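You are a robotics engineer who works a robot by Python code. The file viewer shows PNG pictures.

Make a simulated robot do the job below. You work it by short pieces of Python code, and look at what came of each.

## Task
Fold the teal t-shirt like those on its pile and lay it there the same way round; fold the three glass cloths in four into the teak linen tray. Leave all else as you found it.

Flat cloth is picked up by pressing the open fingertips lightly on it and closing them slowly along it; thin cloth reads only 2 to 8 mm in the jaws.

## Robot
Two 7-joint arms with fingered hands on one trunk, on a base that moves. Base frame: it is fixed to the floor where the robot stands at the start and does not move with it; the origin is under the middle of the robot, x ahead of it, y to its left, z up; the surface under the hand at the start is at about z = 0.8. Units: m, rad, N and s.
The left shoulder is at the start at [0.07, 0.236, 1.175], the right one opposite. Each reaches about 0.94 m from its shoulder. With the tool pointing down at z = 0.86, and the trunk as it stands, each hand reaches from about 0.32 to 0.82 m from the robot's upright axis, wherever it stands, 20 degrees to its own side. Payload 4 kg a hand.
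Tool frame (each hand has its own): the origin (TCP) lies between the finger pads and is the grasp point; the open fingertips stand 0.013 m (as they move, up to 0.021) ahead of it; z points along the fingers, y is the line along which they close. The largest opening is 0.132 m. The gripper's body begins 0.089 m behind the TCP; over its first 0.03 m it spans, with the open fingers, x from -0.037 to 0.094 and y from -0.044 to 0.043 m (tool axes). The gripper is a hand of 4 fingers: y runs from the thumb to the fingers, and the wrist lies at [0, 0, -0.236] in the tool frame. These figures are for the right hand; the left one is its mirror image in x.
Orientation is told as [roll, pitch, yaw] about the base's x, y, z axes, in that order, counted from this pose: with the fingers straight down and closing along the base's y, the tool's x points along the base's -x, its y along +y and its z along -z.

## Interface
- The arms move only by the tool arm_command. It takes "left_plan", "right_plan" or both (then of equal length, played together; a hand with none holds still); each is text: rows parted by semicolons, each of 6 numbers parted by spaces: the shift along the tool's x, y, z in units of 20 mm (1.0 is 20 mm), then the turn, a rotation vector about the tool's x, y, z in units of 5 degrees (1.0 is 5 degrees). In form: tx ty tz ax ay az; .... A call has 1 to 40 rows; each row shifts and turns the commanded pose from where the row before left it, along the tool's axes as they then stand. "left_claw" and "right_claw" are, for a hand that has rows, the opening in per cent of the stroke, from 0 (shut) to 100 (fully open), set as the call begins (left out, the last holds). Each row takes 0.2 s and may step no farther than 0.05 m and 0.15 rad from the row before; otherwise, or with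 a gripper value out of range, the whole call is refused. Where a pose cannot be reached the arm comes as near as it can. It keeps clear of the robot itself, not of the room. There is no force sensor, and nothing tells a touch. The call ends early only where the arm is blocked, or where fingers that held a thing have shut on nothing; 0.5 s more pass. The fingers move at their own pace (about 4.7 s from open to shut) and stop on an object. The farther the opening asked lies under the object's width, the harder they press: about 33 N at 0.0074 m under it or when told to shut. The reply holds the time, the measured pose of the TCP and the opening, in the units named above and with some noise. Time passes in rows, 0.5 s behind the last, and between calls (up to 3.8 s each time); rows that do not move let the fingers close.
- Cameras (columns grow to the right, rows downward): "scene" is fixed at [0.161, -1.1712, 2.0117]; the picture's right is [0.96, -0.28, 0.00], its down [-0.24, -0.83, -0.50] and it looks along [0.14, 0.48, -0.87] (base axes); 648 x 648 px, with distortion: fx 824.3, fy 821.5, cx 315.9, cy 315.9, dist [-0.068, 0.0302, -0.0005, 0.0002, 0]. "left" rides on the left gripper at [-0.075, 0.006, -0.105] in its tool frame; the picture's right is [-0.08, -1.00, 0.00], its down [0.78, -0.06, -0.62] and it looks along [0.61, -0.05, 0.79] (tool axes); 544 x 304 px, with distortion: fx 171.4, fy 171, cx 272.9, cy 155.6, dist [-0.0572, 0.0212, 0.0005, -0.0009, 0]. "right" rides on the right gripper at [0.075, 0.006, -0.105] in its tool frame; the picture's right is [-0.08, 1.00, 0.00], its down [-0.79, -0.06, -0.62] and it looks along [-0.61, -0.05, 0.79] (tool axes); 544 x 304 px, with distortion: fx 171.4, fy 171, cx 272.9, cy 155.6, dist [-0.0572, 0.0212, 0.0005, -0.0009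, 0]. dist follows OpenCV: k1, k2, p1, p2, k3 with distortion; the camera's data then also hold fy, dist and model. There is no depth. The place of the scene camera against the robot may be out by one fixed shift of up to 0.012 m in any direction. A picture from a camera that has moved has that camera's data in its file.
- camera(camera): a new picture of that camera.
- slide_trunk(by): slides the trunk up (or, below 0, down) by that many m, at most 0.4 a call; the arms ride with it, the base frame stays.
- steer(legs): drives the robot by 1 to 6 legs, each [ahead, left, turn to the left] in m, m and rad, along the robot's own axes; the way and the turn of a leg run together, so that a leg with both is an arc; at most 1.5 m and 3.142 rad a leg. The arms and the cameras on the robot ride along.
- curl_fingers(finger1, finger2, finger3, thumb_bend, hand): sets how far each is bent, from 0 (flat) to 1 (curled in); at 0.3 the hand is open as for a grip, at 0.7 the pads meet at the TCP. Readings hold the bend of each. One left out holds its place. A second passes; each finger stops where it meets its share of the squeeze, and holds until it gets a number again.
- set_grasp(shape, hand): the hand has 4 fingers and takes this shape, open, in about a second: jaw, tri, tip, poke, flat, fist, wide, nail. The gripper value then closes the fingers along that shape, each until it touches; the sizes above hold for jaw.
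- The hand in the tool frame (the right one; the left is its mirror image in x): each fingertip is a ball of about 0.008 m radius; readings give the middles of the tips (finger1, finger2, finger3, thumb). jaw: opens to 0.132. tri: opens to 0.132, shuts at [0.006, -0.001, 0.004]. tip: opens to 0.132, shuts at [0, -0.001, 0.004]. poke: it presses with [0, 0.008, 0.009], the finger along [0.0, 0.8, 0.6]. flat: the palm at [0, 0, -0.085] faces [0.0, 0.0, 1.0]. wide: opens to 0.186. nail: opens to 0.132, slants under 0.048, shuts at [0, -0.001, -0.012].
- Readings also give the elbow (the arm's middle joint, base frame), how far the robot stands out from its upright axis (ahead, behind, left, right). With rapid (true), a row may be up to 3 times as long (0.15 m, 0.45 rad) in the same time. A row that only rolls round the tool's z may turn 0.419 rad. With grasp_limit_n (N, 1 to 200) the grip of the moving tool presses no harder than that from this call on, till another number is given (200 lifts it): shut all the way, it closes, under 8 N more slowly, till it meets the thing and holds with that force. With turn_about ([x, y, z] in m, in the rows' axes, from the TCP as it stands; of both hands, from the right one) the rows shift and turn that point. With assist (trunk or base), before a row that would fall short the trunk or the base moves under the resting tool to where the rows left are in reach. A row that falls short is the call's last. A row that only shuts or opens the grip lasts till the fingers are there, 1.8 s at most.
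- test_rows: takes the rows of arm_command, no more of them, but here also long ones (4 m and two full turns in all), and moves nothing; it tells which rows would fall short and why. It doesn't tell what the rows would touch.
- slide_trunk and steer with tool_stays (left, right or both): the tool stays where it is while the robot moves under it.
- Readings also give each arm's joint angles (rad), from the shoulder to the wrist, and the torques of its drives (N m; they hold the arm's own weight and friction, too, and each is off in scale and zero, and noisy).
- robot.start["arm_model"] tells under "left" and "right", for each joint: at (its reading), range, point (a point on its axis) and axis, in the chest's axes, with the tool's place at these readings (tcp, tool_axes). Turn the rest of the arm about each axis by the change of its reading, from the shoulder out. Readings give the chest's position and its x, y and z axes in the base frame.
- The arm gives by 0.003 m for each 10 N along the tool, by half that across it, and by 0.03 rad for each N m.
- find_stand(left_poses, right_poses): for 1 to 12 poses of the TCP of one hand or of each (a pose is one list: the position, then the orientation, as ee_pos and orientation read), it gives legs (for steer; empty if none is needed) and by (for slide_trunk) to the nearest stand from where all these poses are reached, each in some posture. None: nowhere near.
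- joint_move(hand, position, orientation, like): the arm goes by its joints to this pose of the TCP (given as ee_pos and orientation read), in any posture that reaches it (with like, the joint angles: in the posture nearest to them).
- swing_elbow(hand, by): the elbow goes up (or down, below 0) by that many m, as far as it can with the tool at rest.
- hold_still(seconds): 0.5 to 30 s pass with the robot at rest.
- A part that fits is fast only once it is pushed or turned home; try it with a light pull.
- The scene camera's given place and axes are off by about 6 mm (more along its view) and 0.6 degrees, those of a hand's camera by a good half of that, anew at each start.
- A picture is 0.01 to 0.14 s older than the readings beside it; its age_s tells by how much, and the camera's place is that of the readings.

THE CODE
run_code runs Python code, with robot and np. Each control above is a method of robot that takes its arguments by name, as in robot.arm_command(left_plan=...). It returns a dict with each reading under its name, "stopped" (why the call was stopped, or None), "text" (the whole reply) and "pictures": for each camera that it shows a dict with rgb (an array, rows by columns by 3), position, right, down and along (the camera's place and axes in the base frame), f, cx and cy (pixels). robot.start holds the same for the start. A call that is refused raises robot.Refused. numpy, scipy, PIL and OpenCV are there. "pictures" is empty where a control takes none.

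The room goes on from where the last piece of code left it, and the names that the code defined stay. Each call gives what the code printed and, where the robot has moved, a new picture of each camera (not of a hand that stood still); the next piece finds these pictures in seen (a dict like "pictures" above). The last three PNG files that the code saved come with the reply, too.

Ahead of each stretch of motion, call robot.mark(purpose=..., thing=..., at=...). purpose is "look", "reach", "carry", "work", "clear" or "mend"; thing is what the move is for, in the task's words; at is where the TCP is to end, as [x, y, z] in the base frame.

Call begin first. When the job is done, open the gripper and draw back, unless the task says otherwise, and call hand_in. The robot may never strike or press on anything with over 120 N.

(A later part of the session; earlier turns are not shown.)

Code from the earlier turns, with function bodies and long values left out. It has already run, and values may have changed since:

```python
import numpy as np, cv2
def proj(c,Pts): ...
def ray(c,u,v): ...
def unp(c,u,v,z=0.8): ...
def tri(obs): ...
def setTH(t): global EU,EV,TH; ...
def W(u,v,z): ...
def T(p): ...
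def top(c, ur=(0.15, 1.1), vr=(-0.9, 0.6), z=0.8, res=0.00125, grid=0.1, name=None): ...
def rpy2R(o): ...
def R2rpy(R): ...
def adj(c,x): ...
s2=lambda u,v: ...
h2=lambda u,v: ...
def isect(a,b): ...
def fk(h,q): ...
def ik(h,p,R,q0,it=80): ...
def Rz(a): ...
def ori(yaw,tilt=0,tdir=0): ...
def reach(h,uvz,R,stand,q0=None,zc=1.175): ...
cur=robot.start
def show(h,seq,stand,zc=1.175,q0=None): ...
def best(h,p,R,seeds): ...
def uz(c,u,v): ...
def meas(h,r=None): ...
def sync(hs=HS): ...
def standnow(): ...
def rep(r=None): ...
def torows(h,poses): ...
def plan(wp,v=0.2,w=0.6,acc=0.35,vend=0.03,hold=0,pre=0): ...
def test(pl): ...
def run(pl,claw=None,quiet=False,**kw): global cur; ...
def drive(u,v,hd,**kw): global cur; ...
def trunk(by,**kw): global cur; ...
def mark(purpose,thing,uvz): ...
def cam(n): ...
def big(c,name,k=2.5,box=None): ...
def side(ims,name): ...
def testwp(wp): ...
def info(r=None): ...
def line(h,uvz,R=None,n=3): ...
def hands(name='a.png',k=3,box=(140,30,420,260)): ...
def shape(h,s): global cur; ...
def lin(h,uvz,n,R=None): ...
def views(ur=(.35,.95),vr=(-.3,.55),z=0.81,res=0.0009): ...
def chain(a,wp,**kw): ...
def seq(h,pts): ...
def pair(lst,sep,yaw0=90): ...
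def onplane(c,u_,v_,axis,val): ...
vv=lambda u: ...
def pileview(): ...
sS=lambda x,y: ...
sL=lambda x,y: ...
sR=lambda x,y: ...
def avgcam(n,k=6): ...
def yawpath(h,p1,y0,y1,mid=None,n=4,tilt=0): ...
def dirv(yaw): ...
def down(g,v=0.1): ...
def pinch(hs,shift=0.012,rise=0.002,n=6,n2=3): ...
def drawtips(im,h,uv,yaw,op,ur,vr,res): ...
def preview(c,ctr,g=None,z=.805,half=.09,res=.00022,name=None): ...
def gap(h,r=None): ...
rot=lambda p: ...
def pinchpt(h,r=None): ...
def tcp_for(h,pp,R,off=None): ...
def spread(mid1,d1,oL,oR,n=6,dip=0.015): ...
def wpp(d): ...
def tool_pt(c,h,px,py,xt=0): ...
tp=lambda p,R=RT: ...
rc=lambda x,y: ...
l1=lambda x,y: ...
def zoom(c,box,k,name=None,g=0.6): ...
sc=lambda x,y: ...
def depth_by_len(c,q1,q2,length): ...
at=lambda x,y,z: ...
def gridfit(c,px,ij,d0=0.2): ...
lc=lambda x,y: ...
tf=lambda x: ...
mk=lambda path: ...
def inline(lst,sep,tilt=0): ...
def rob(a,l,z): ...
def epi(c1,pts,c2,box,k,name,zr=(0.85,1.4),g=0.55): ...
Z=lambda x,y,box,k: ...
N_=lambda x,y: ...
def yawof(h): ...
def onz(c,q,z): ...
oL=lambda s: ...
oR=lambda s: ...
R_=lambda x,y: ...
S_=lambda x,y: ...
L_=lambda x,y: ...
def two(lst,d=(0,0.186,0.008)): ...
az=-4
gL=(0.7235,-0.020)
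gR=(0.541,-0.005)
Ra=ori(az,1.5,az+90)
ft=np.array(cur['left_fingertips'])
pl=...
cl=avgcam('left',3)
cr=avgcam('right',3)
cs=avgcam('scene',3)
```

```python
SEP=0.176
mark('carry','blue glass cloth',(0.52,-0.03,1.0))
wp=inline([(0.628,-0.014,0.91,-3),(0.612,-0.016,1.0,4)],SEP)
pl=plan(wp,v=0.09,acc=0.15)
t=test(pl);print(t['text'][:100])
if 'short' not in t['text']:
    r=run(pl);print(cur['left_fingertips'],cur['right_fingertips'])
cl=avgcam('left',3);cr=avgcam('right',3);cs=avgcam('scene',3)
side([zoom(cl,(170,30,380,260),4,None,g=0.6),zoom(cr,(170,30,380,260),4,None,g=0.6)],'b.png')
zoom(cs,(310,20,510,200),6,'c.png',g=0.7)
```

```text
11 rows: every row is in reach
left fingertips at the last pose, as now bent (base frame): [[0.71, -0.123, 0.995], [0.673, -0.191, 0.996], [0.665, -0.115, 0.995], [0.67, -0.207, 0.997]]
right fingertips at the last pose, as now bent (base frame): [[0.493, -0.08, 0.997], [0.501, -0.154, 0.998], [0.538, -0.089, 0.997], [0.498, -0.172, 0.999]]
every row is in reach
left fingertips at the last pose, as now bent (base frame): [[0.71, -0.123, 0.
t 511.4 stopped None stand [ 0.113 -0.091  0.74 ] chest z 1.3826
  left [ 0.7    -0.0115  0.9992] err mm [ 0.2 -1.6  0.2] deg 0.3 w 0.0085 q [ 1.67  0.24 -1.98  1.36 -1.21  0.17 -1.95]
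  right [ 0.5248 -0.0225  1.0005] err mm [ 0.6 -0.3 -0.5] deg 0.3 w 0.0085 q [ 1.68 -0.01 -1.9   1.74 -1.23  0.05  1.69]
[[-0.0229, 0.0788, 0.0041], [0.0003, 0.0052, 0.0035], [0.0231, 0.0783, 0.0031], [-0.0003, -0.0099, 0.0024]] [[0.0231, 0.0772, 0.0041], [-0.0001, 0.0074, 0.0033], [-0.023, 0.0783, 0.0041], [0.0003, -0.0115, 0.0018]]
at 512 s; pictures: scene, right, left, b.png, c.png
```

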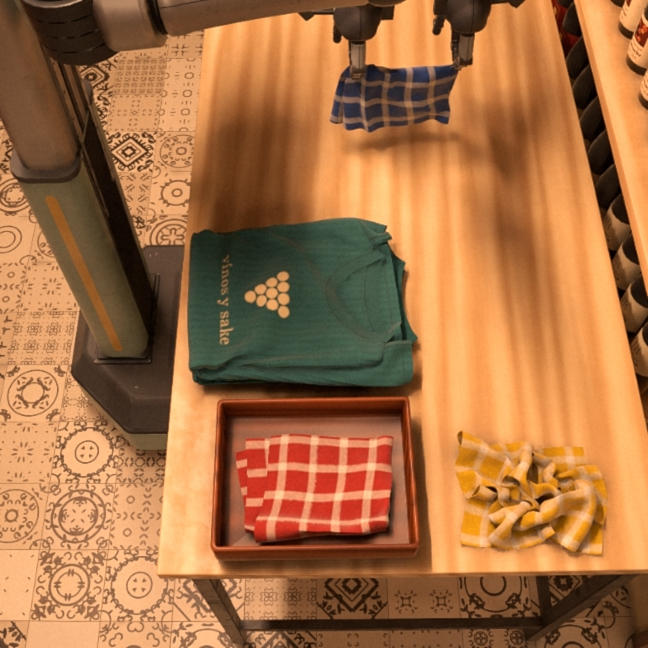

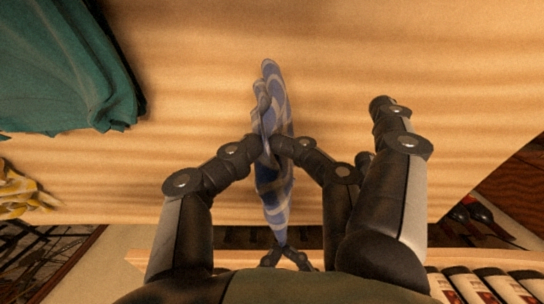

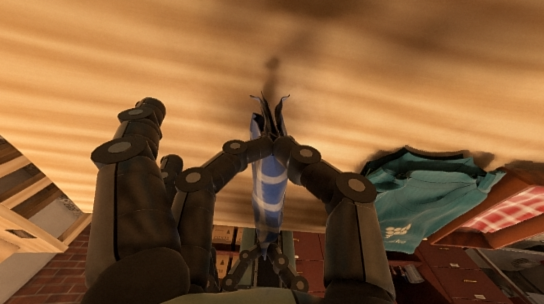

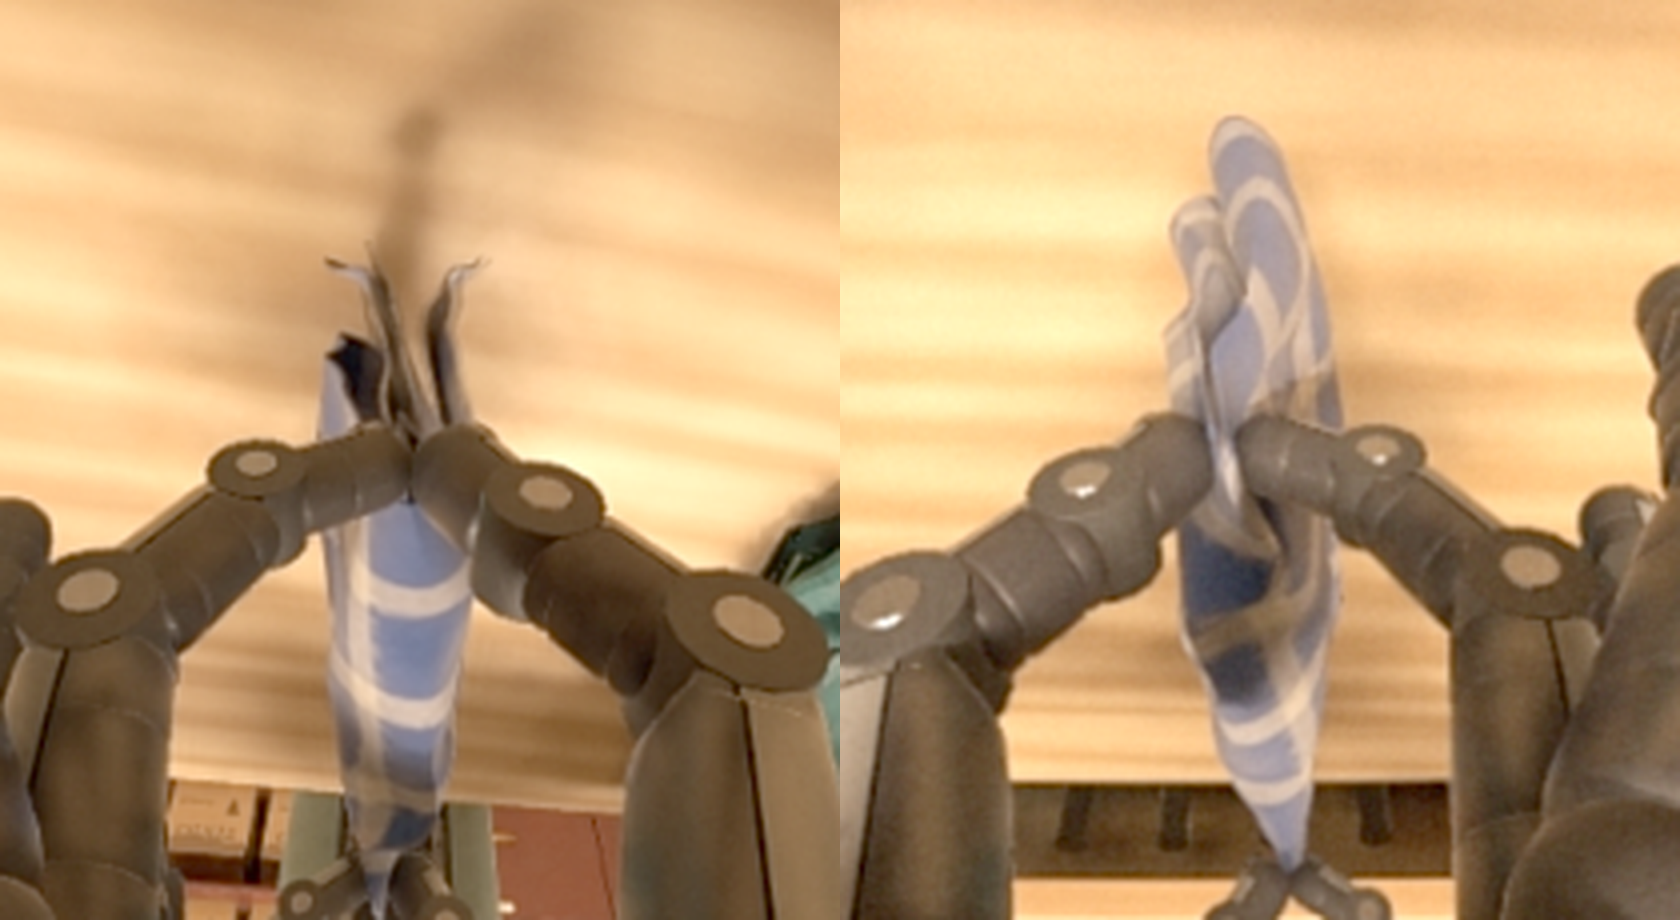

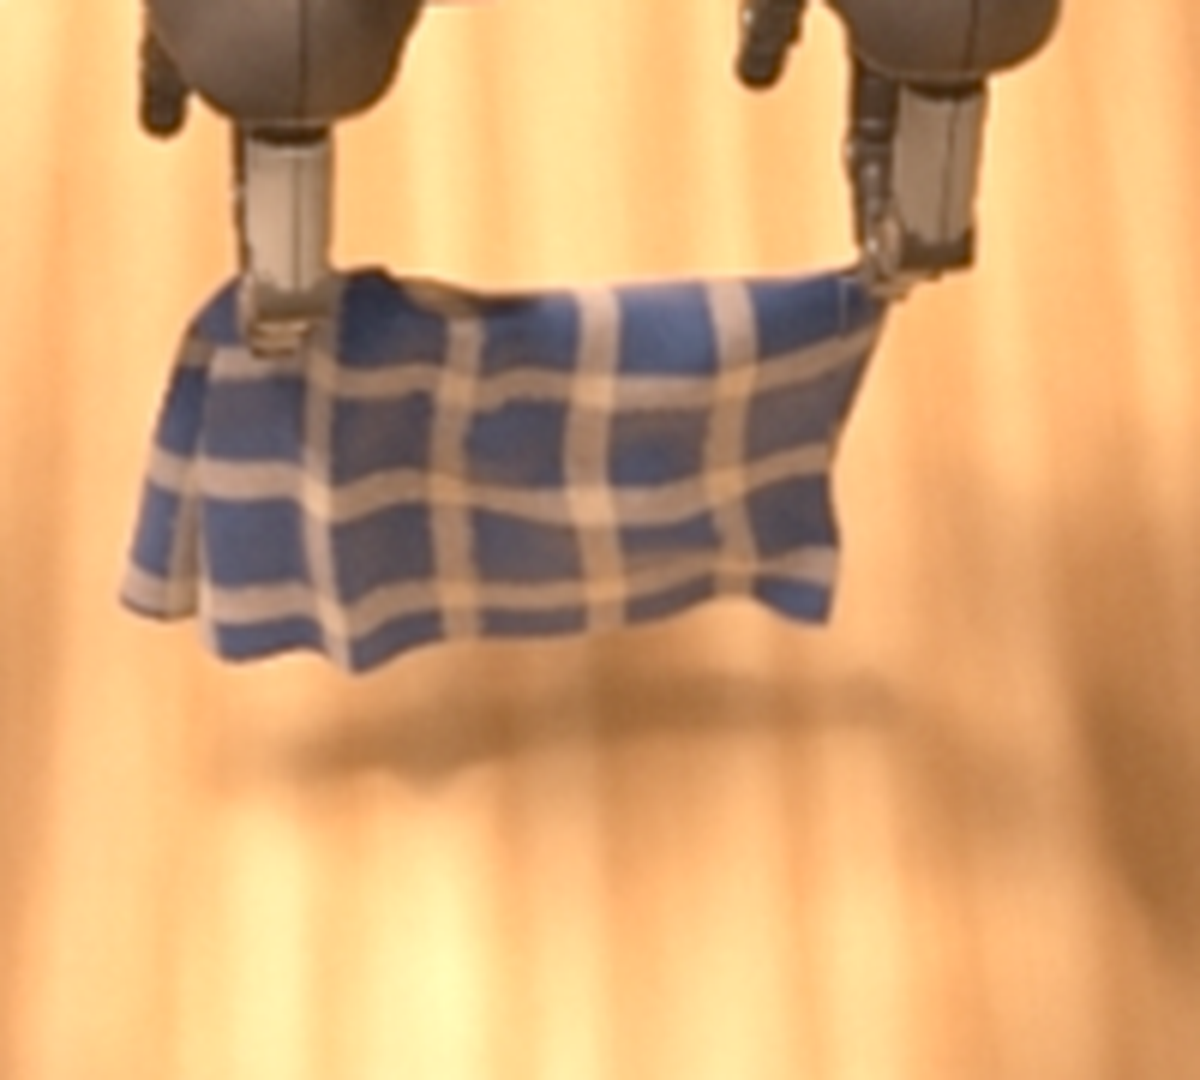

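```python
cl=avgcam('left',8)
zoom(cl,(235,80,305,150),14,'a.png',g=0.45)
for q in [(252,95.5),(262,91),(291,95),(256.2,114),(251.5,119)]: print(q,onz(cl,q,0.86).round(3),onz(cl,q,0.885).round(3))
S_=lambda x,y:Z(x,y,(310,20),6)
for q in [(828,625),(122,600),(235,660),(355,672)]:
    o,d=ray(cs,*S_(*q));oT=T(o);dT=T(o+d)-oT
    print(q,[(oT+dT*(v-oT[1])/dT[1]).round(3) for v in (-0.035,-0.015)])
```

```text
(252, 95.5) [0.689 0.017 0.86 ] [0.697 0.015 0.885]
(262, 91) [0.697 0.004 0.86 ] [0.705 0.003 0.885]
(291, 95) [ 0.697 -0.038  0.86 ] [ 0.705 -0.034  0.885]
(256.2, 114) [0.661 0.009 0.86 ] [0.673 0.008 0.885]
(251.5, 119) [0.652 0.015 0.86 ] [0.664 0.014 0.885]
(828, 625) [array([ 0.699, -0.035,  0.874]), array([ 0.703, -0.015,  0.853])]
(122, 600) [array([ 0.483, -0.035,  0.888]), array([ 0.483, -0.015,  0.866])]
(235, 660) [array([ 0.518, -0.035,  0.861]), array([ 0.519, -0.015,  0.839])]
(355, 672) [array([ 0.555, -0.035,  0.855]), array([ 0.557, -0.015,  0.833])]
at 515 s; pictures: a.png
```

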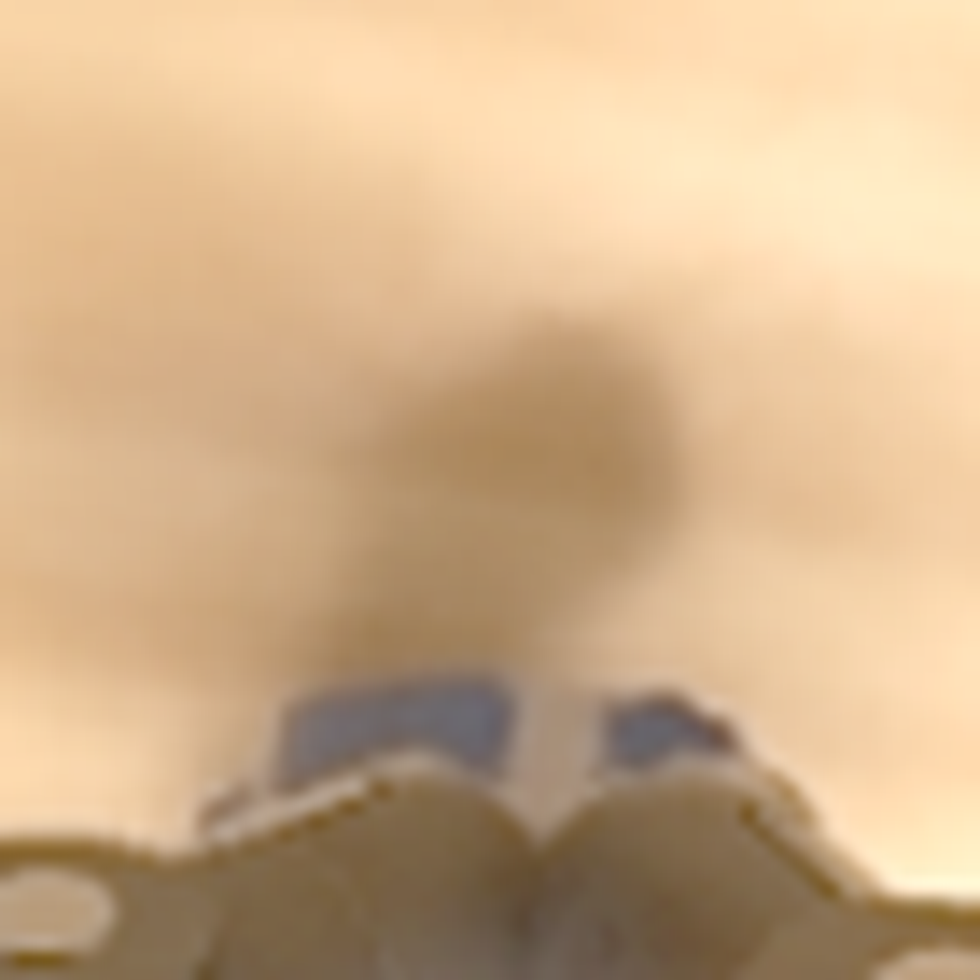

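```python
cl=avgcam('left',3);cr=avgcam('right',3);cs=avgcam('scene',3)
side([big(cl,None,1.7),big(cr,None,1.7)],'a.png')
zoom(cs,(290,20,510,220),5.5,'c.png',g=0.7)
```

```text
at 515 s; pictures: a.png, c.png
```

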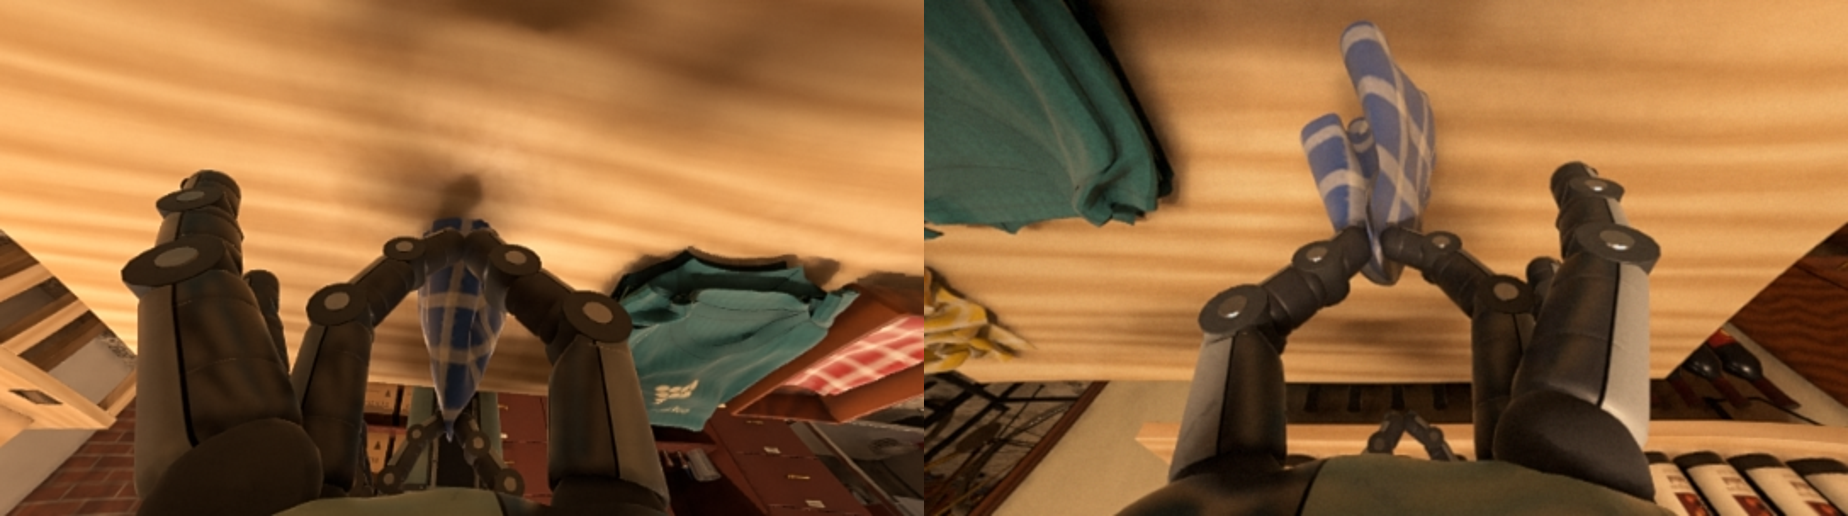

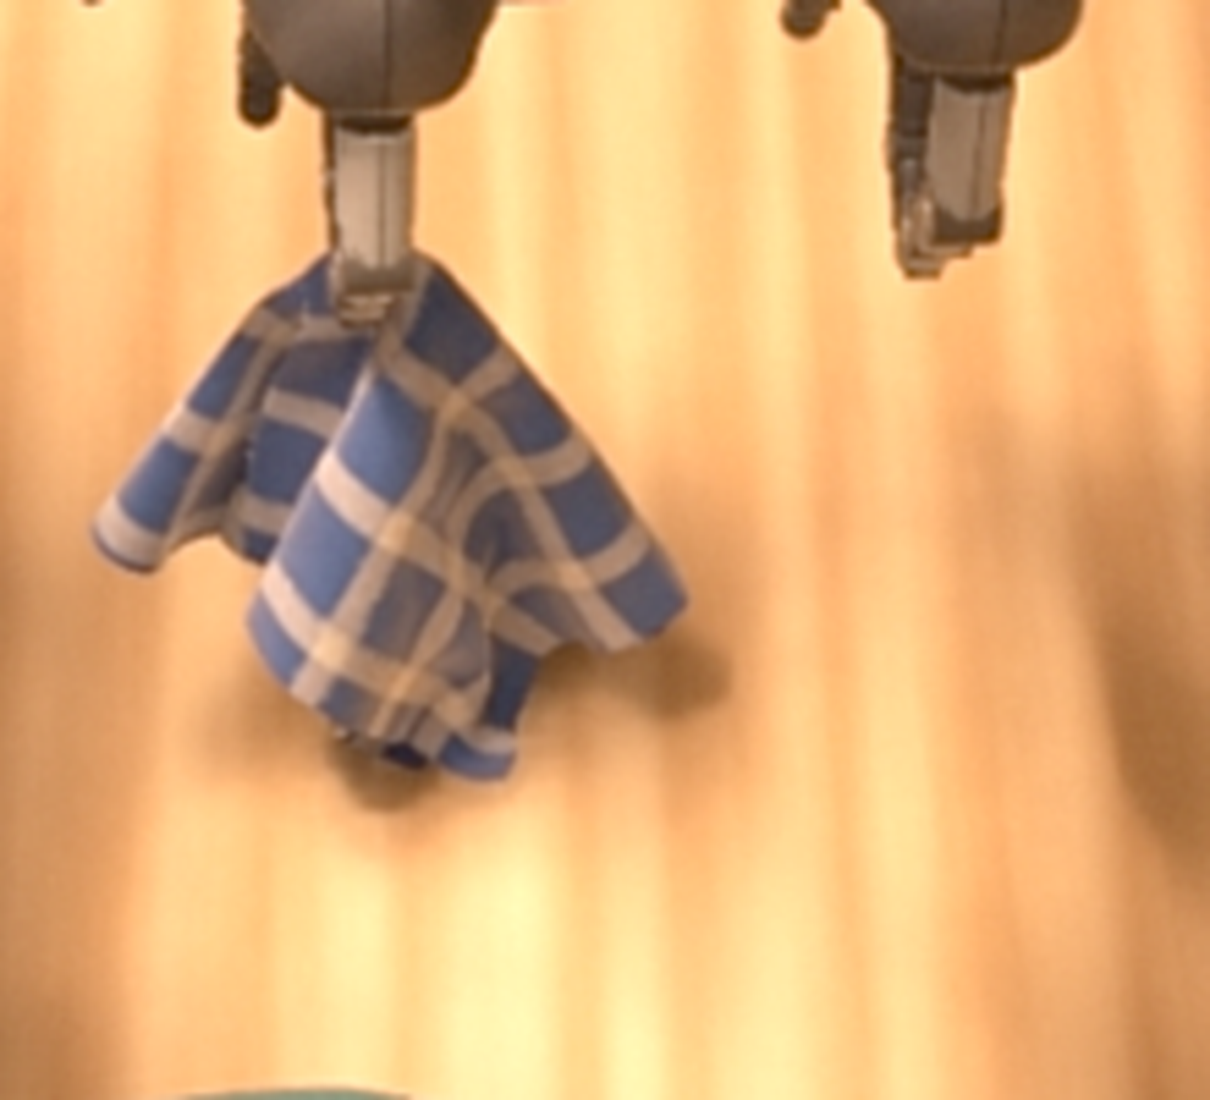

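```python
mark('mend','blue glass cloth',(0.625,0.20,1.03))
wp={'left':[((0.705,0.06,1.03),ori(28,12,208)),((0.68,0.15,1.05),ori(55,38,235)),((0.625,0.20,1.04),ori(80,65,260))],
    'right':[((0.535,-0.035,1.07),ori(20)),((0.555,-0.055,1.125),ori(50)),((0.575,-0.07,1.15),ori(80))]}
pl=plan(wp,v=0.12,w=0.5,acc=0.15)
t=test(pl);print(t['text'][:200])
if 'short' not in t['text']:
    r=run(pl,claw={'left':0.04})
cl=avgcam('left',3);cr=avgcam('right',3);cs=avgcam('scene',3)
side([zoom(cl,(170,10,380,260),4,None,g=0.6),zoom(cr,(170,0,380,250),4,None,g=0.6)],'b.png')
zoom(cs,(290,0,510,200),5,'c.png',g=0.7)
```

```text
21 rows: every row is in reach
left fingertips at the last pose, as now bent (base frame): [[0.578, 0.076, 1.02], [0.649, 0.024, 1.038], [0.57, 0.058, 1.062], [0.662, 0.019, 1.039]]
right fingertips at the last pose, as now bent (base frame): [[0.456, -0.208, 1.146], [0.53, -0.217, 1.147], [0.475, -0.166, 1.146], [0.547, -0.225, 1.148]]
every row is in reach
left fingertips at the last pose, as now bent (base frame): [[0.578, 0.076, 1.02], [0.649, 0.024, 1.038], [0.57, 0.058, 1.062], [0.662, 0.019, 1.039]]
right fingertips at the las
t 520.8 stopped None stand [ 0.113 -0.091  0.74 ] chest z 1.382
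  left [0.6245 0.1987 1.0396] err mm [-0.5 -1.3 -0.4] deg 0.3 w 0.0413 q [ 1.37  0.97 -1.8   1.15 -1.12  1.19 -1.53]
  right [ 0.5746 -0.0701  1.1494] err mm [-0.4 -0.1 -0.6] deg 0.3 w 0.0085 q [ 2.12  0.12 -1.96  1.82 -1.13  0.44  0.31]
at 522 s; pictures: scene, right, left, b.png, c.png
```

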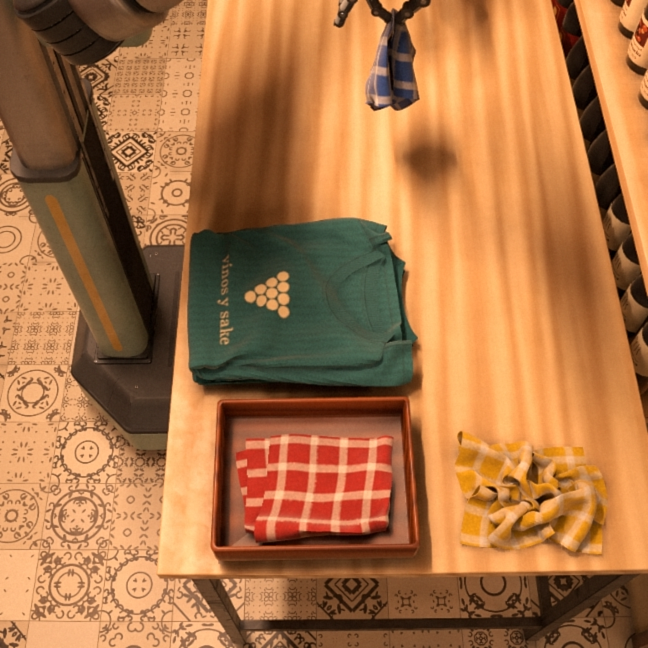

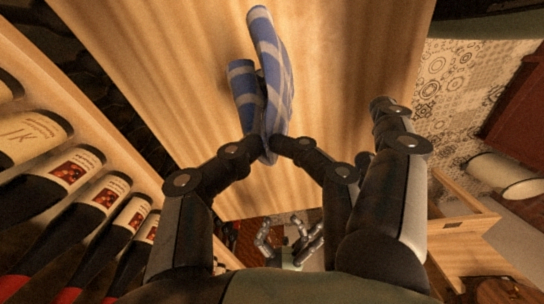

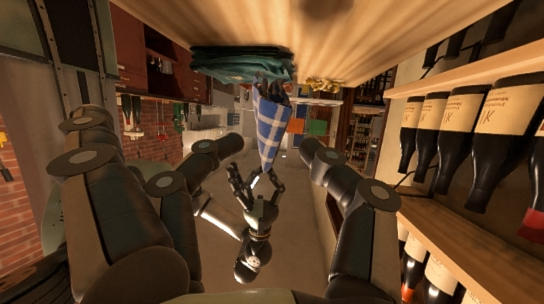

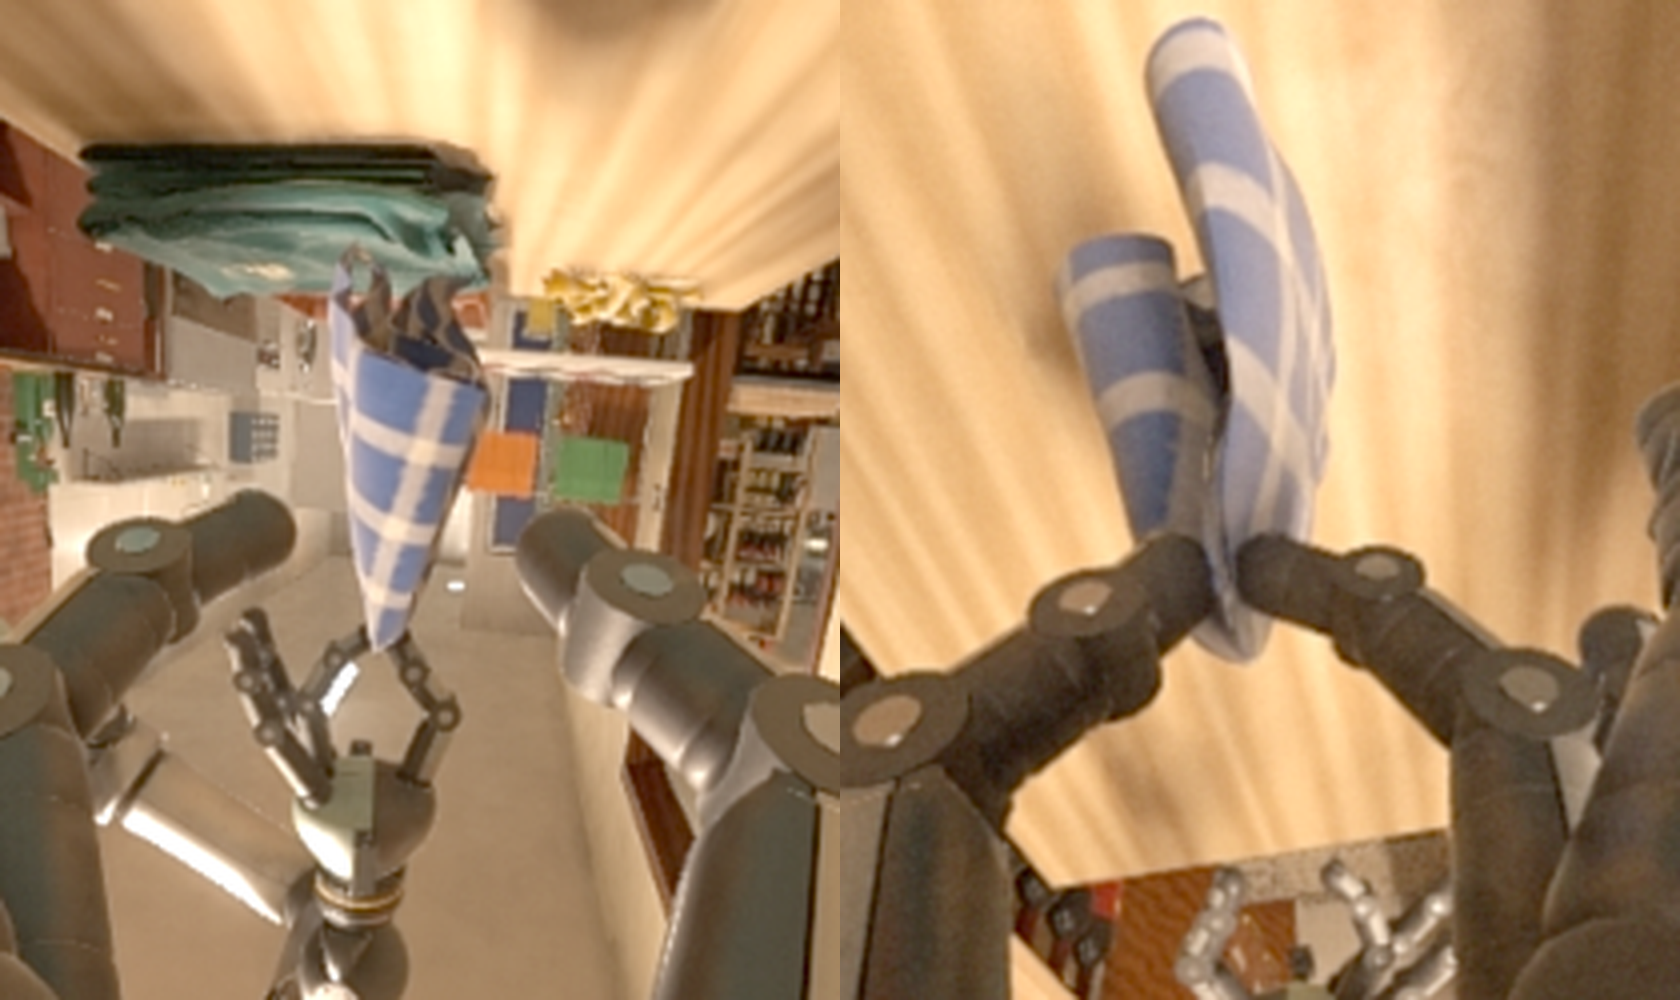

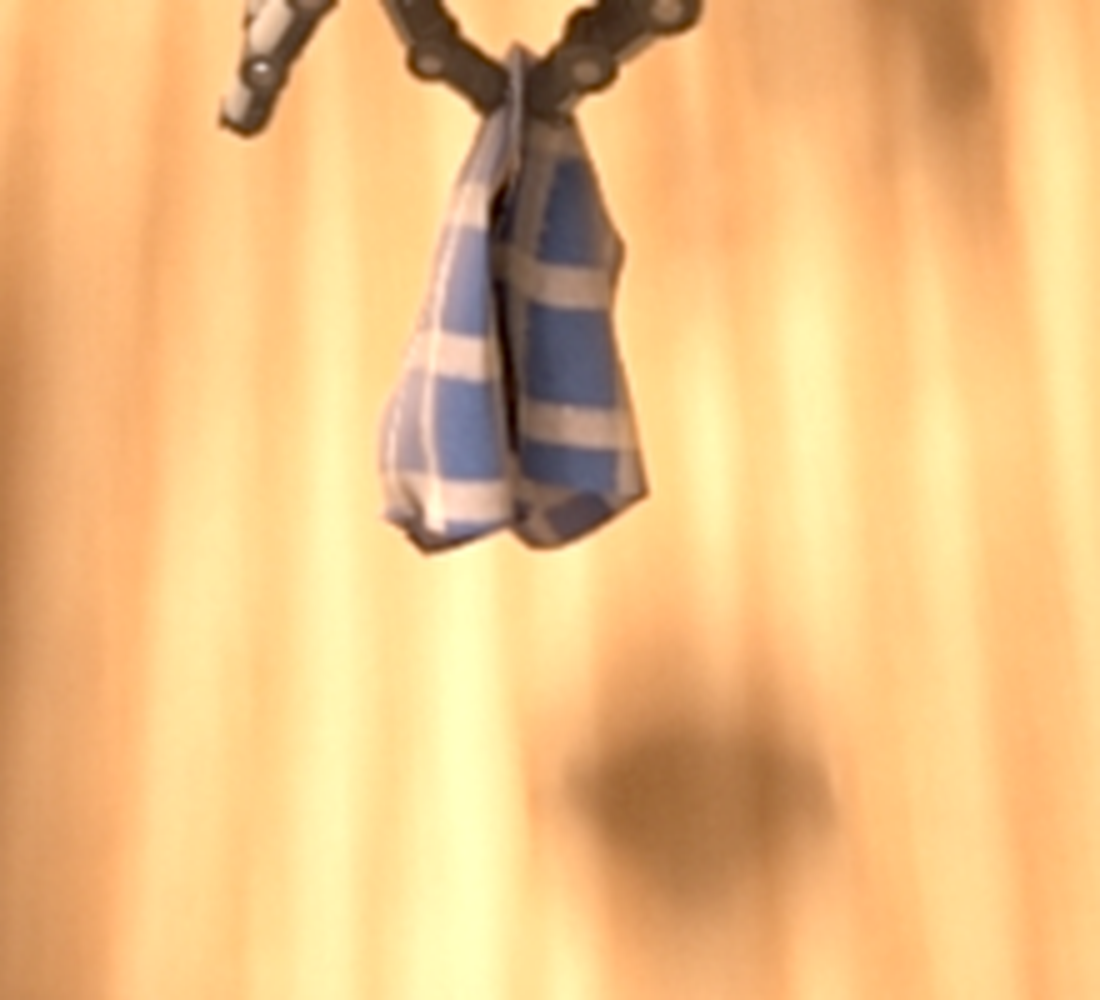

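```python
cl=avgcam('left',10)
zoom(cl,(240,62,305,125),16,'a.png',g=0.4)
```

```text
at 523 s; pictures: a.png
```

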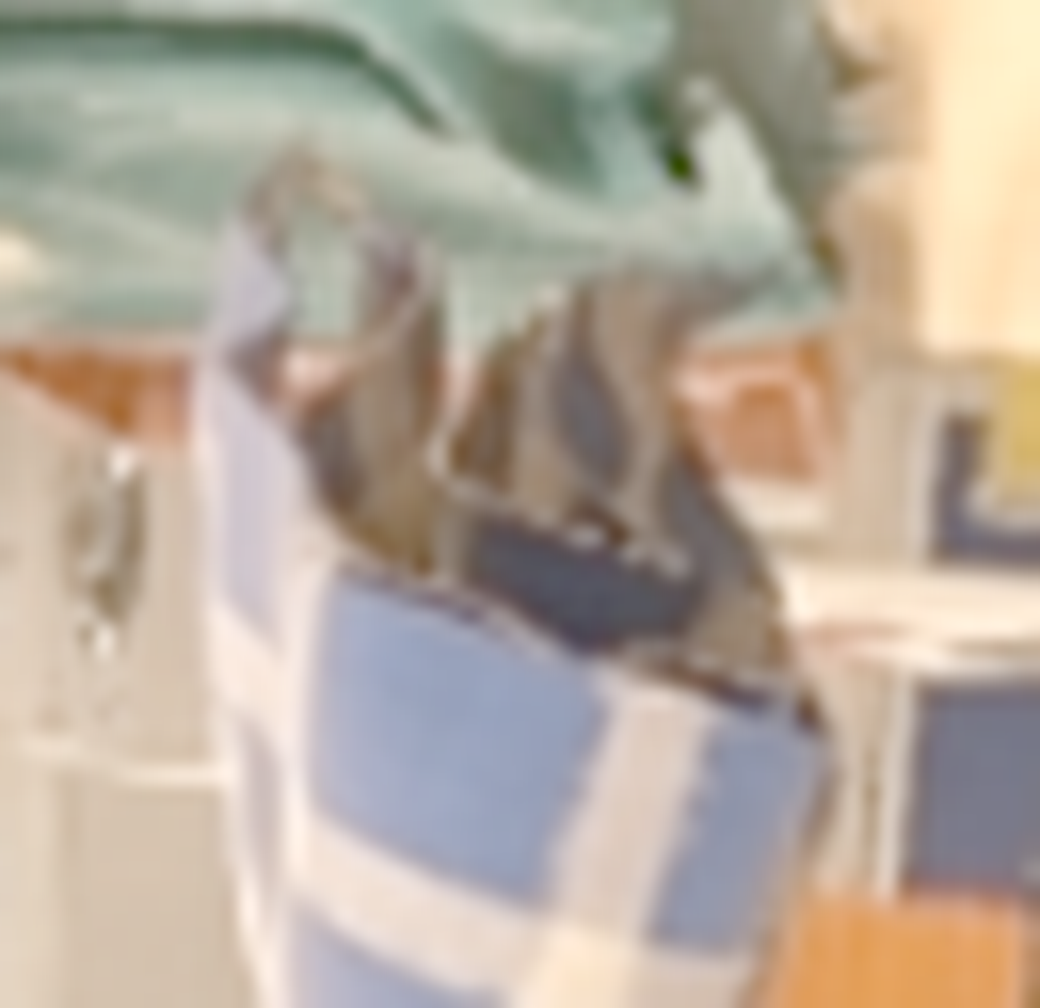

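```python
pp=W(*(T(np.array(cur['right_ee_pos']))+[0,0,-0.003]))
def onsph(c,q,r_,ctr=None):
    ctr=pp if ctr is None else ctr
    o,d=ray(c,*q);b=(ctr-o)@d;h=r_**2-(np.linalg.norm(ctr-o)**2-b*b)
    return None if h<0 else (T(o+d*(b-np.sqrt(h))).round(3),T(o+d*(b+np.sqrt(h))).round(3))
A_=lambda x,y:Z(x,y,(240,62),16)
print(T(np.array(cl['position'])).round(3))
for nm,q,r_ in [('outer i3',(660,685),0.172),('outer i2',(325,565),0.175),('outer side',(825,730),0.174),('inner mid',(580,520),0.185),('inner mid',(580,520),0.195),('inner mid',(580,520),0.205),('inner l',(445,470),0.197),('inner r',(700,570),0.195),('corner L',(300,150),0.235),('corner R',(770,280),0.235)]:
    print(nm,r_,onsph(cl,A_(*q),r_))
B_=lambda x,y:Z(x,y,(170,10),4)
print(depth_by_len(cl,B_(440,385),B_(420,455),0.036))
for rms,X in gridfit(cl,[B_(442,385),B_(421,453),B_(400,532),B_(382,601)],[(0,0),(0,0.8),(0,1.8),(0,2.8)],d0=0.27): print(round(rms,4),X.round(3).tolist())
```

```text
[0.641 0.324 1.017]
outer i3 0.172 (array([0.608, 0.003, 0.994]), array([ 0.594, -0.126,  0.985]))
outer i2 0.175 (array([ 0.565, -0.013,  0.981]), array([ 0.548, -0.083,  0.974]))
outer side 0.174 (array([0.627, 0.004, 0.998]), array([ 0.621, -0.131,  0.99 ]))
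inner mid 0.185 (array([ 0.597, -0.002,  0.976]), array([ 0.583, -0.098,  0.964]))
inner mid 0.195 (array([0.601, 0.028, 0.98 ]), array([ 0.579, -0.128,  0.96 ]))
inner mid 0.205 (array([0.604, 0.049, 0.982]), array([ 0.576, -0.149,  0.957]))
inner l 0.197 (array([0.586, 0.027, 0.975]), array([ 0.559, -0.115,  0.955]))
inner r 0.195 (array([0.614, 0.031, 0.984]), array([ 0.598, -0.139,  0.965]))
corner L 0.235 (array([0.578, 0.063, 0.953]), array([ 0.54 , -0.092,  0.915]))
corner R 0.235 (array([0.622, 0.07 , 0.964]), array([ 0.606, -0.132,  0.922]))
(array([ 0.6022, -0.0276,  0.9948]), array([ 0.5947, -0.0267,  1.03  ]))
0.0 [[0.612, 0.051, 1.0], [0.609, 0.076, 1.025], [0.599, 0.048, 1.059], [0.6, 0.088, 1.079]]
0.0 [[0.612, 0.056, 1.0], [0.609, 0.082, 1.025], [0.599, 0.053, 1.058], [0.601, 0.094, 1.077]]
0.0 [[0.607, 0.004, 0.997], [0.602, 0.023, 1.027], [0.6, 0.056, 1.058], [0.601, 0.097, 1.076]]
at 523 s; pictures: none, as the robot has not moved
```

```python
cl0=cl
Rm=ori(82,64,262)
wp={'left':[((0.60,0.085,1.03),Rm)],'right':[((0.575,-0.07,1.15),ori(98))]}
pl=plan(wp,v=0.08,w=0.3,acc=0.15)
t=test(chain(pl,{'left':[((0.583,-0.02,1.005),Rm)],'right':[((0.575,-0.07,1.15),ori(98))]},v=0.08));print(t['text'][:200])
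if 'short' not in t['text']:
    r=run(pl,claw={'left':0.066})
cl=avgcam('left',8);cr=avgcam('right',3);cs=avgcam('scene',3)
zoom(cl,(190,40,360,240),6,'a.png',g=0.45)
zoom(cs,(330,0,460,140),7,'c.png',g=0.7)
```

```text
17 rows: every row is in reach
left fingertips at the last pose, as now bent (base frame): [[0.471, -0.116, 0.989], [0.529, -0.168, 1.003], [0.462, -0.134, 1.031], [0.583, -0.19, 1.003]]
right fingertips at the last pose, as now bent (base frame): [[0.456, -0.233, 1.146], [0.529, -0.219, 1.147], [0.462, -0.188, 1.146], [0.548, -0.222, 1.148]]
every row is in reach
left fingertips at the last pose, as now bent (base frame): [[0.471, -0.116, 0.989], [0.529, -0.168, 1.003], [0.462, -0.134, 1.031], [0.583, -0.19, 1.003]]
right fingertips at th
t 525.6 stopped None stand [ 0.113 -0.091  0.74 ] chest z 1.382
  left [0.5995 0.0831 1.0301] err mm [-0.5 -1.9  0.1] deg 0.3 w 0.0648 q [ 1.08  1.04 -1.42  1.56 -0.86  0.81 -1.11]
  right [ 0.5752 -0.0707  1.15  ] err mm [ 0.2 -0.7  0. ] deg 0.3 w 0.0085 q [ 2.14  0.12 -1.99  1.83 -1.09  0.45  0.  ]
at 526 s; pictures: scene, right, left, a.png, c.png
```

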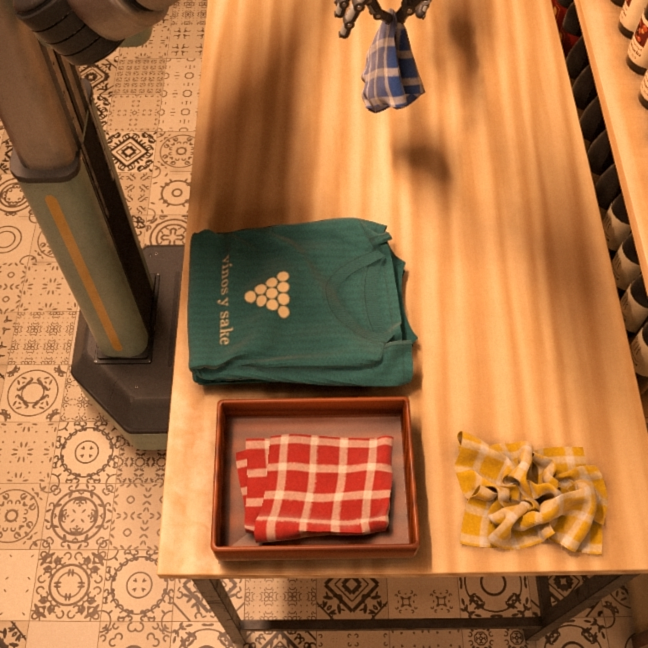

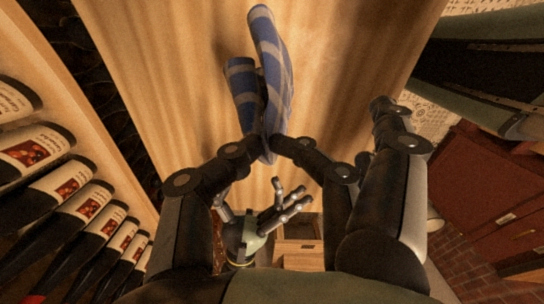

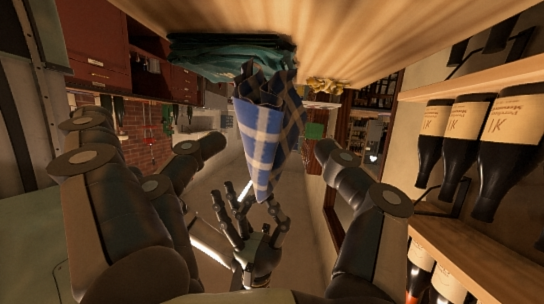

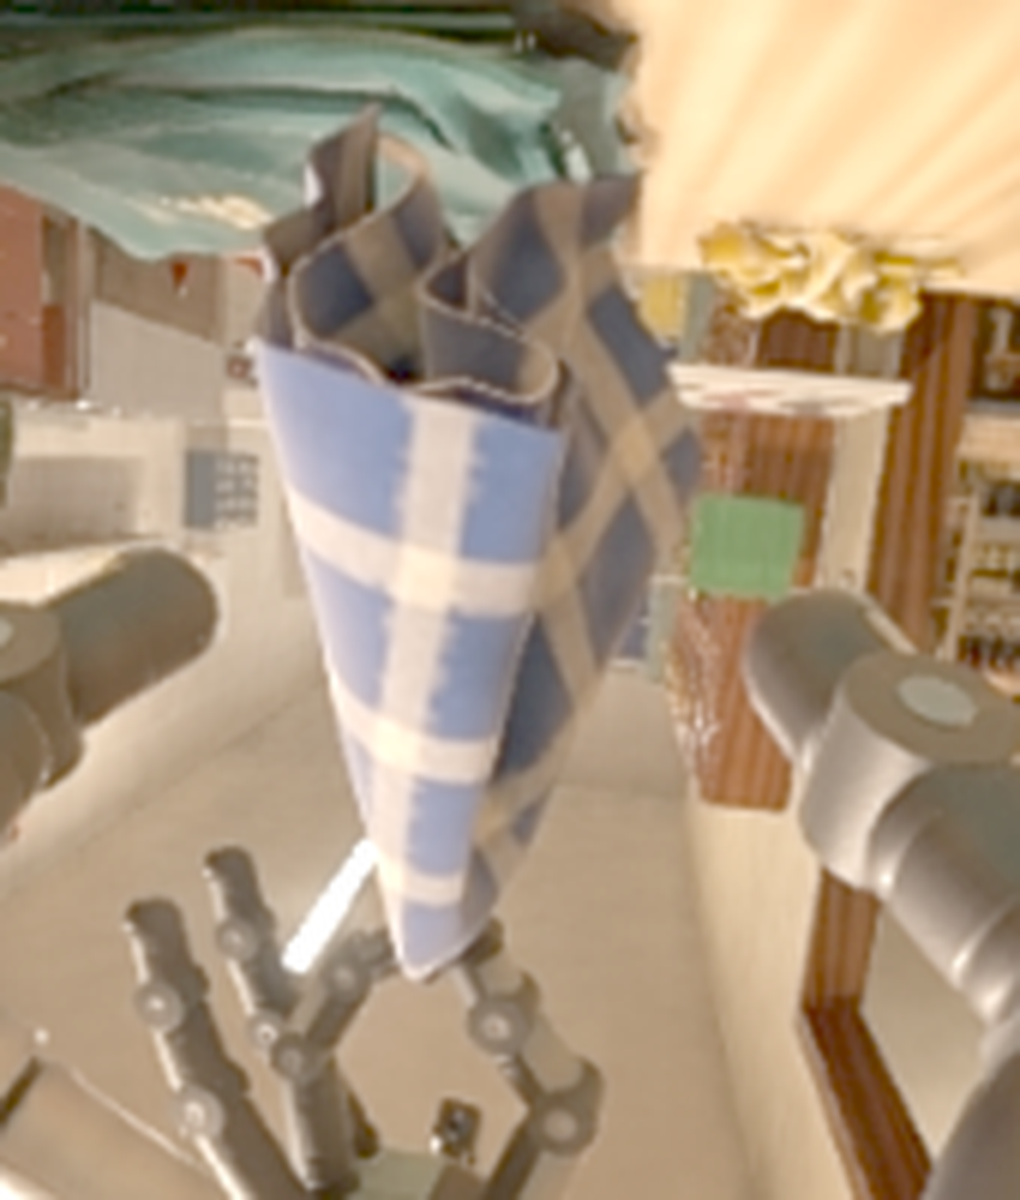

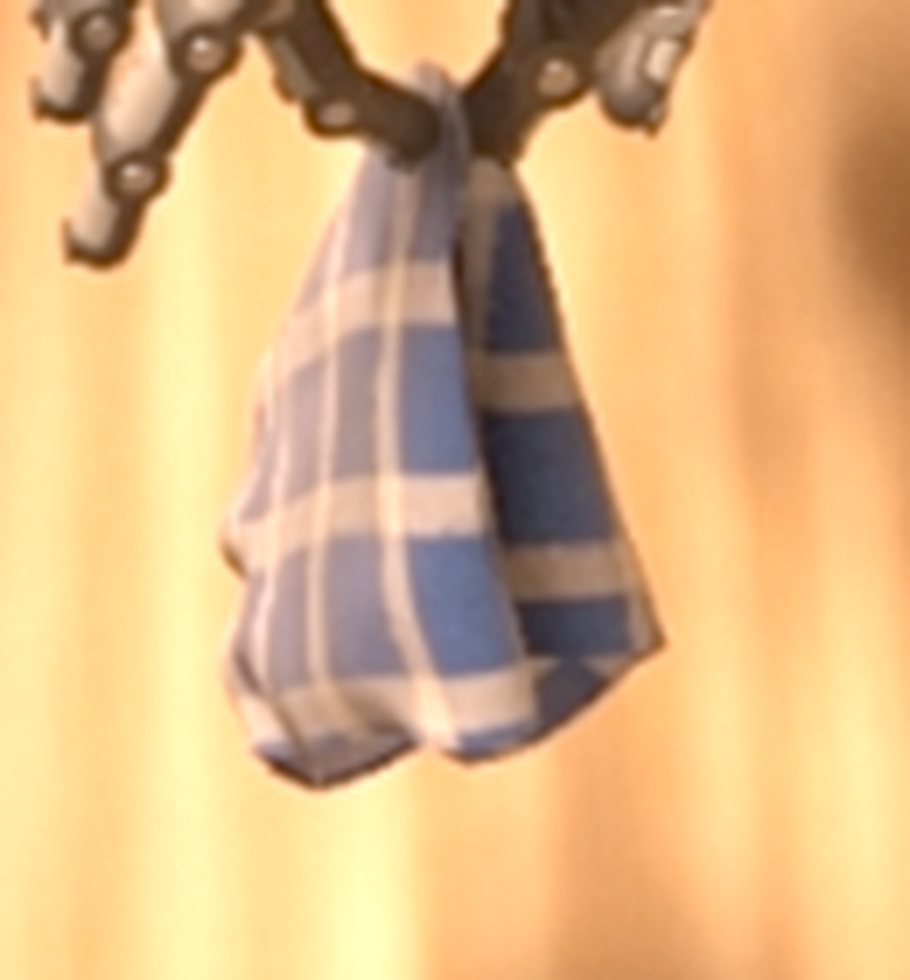

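```python
C_=lambda x,y:Z(x,y,(190,40),6)
def rotcam(c,deg,ctr):
    Rr=Rz(np.radians(deg));c2=dict(c)
    c2['position']=ctr+Rr@(np.array(c['position'])-ctr)
    for k in ('right','down','along'): c2[k]=Rr@np.array(c[k])
    return c2
pp=np.array(cur['right_ee_pos'])
c0=rotcam(cl0,18,pp)
for nm,a,b in [('edge i3',A_(660,685),C_(445,400)),('j0',B_(421,453),C_(430,578)),('j1',B_(400,532),C_(405,757)),('j2',B_(382,601),C_(395,885)),('edge i2',A_(325,565),C_(258,347)),('inner mid',A_(580,520),C_(430,385)),('inner r',A_(700,570),C_(530,402))]:
    p,res=tri([(c0,*a),(cl,*b)]);print(nm,T(p).round(3),np.round(res,4),round(np.linalg.norm(p-pp),3))
for v_ in (0.0,0.015,0.03):
    out=[]
    for q in [(258,347),(445,400),(562,432),(300,300),(555,375),(430,290)]:
        o,d=ray(cl,*C_(*q));oT=T(o);dT=T(o+d)-oT;out.append((oT+dT*(v_-oT[1])/dT[1]).round(3).tolist())
    print(v_,out)
```

```text
edge i3 [0.581 0.022 0.996] [0.0006 0.0006] 0.18
j0 [5.760e-01 1.000e-03 1.029e+00] [0.0011 0.0011] 0.141
j1 [ 0.571 -0.009  1.07 ] [0.002 0.002] 0.101
j2 [ 0.567 -0.029  1.11 ] [0.0012 0.0012] 0.058
edge i2 [0.544 0.016 0.987] [0.0017 0.0017] 0.188
inner mid [0.574 0.007 0.985] [0.008 0.008] 0.183
inner r [ 0.592 -0.011  0.986] [0.0072 0.0072] 0.175
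0.0 [[0.538, 0.0, 0.987], [0.577, 0.0, 0.995], [0.601, 0.0, 0.999], [0.547, 0.0, 0.977], [0.599, 0.0, 0.988], [0.573, -0.0, 0.974]]
0.015 [[0.543, 0.015, 0.988], [0.58, 0.015, 0.996], [0.602, 0.015, 1.0], [0.551, 0.015, 0.979], [0.6, 0.015, 0.99], [0.576, 0.015, 0.976]]
0.03 [[0.549, 0.03, 0.99], [0.582, 0.03, 0.997], [0.603, 0.03, 1.001], [0.556, 0.03, 0.982], [0.601, 0.03, 0.991], [0.578, 0.03, 0.979]]
at 526 s; pictures: none, as the robot has not moved
```

```python
Rm=ori(73,63,253)
mark('mend','blue glass cloth',(0.5765,-0.014,1.002))
pl=plan({'left':[((0.588,0.035,1.012),Rm),((0.5765,-0.013,1.003),Rm)]},v=0.06)
t=test(pl);print(t['text'][:100])
if 'short' not in t['text']: r=run(pl)
cl=avgcam('left',5);cr=avgcam('right',3);cs=avgcam('scene',3)
zoom(cl,(170,30,380,250),5,'a.png',g=0.45)
zoom(cs,(330,0,460,140),7,'c.png',g=0.7)
```

```text
10 rows: every row is in reach
left fingertips at the last pose, as now bent (base frame): [[0.477, -0.095, 0.988], [0.515, -0.149, 1.001], [0.465, -0.112, 1.029], [0.586, -0.192, 1.002]]
every row is in reach
left fingertips at the last pose, as now bent (base frame): [[0.477, -0.095, 0
t 528.3 stopped None stand [ 0.113 -0.091  0.74 ] chest z 1.3816
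  left [ 0.5769 -0.015   1.003 ] err mm [ 0.4 -2.   0. ] deg 0.3 w 0.0648 q [ 1.07  0.84 -1.46  1.56 -0.87  0.7  -1.12]
  right [ 0.5753 -0.0708  1.1501] err mm [ 0.3 -0.8  0.1] deg 0.3 w 0.0085 q [ 2.14  0.12 -1.99  1.83 -1.09  0.46  0.  ]
at 529 s; pictures: scene, left, a.png, c.png
```

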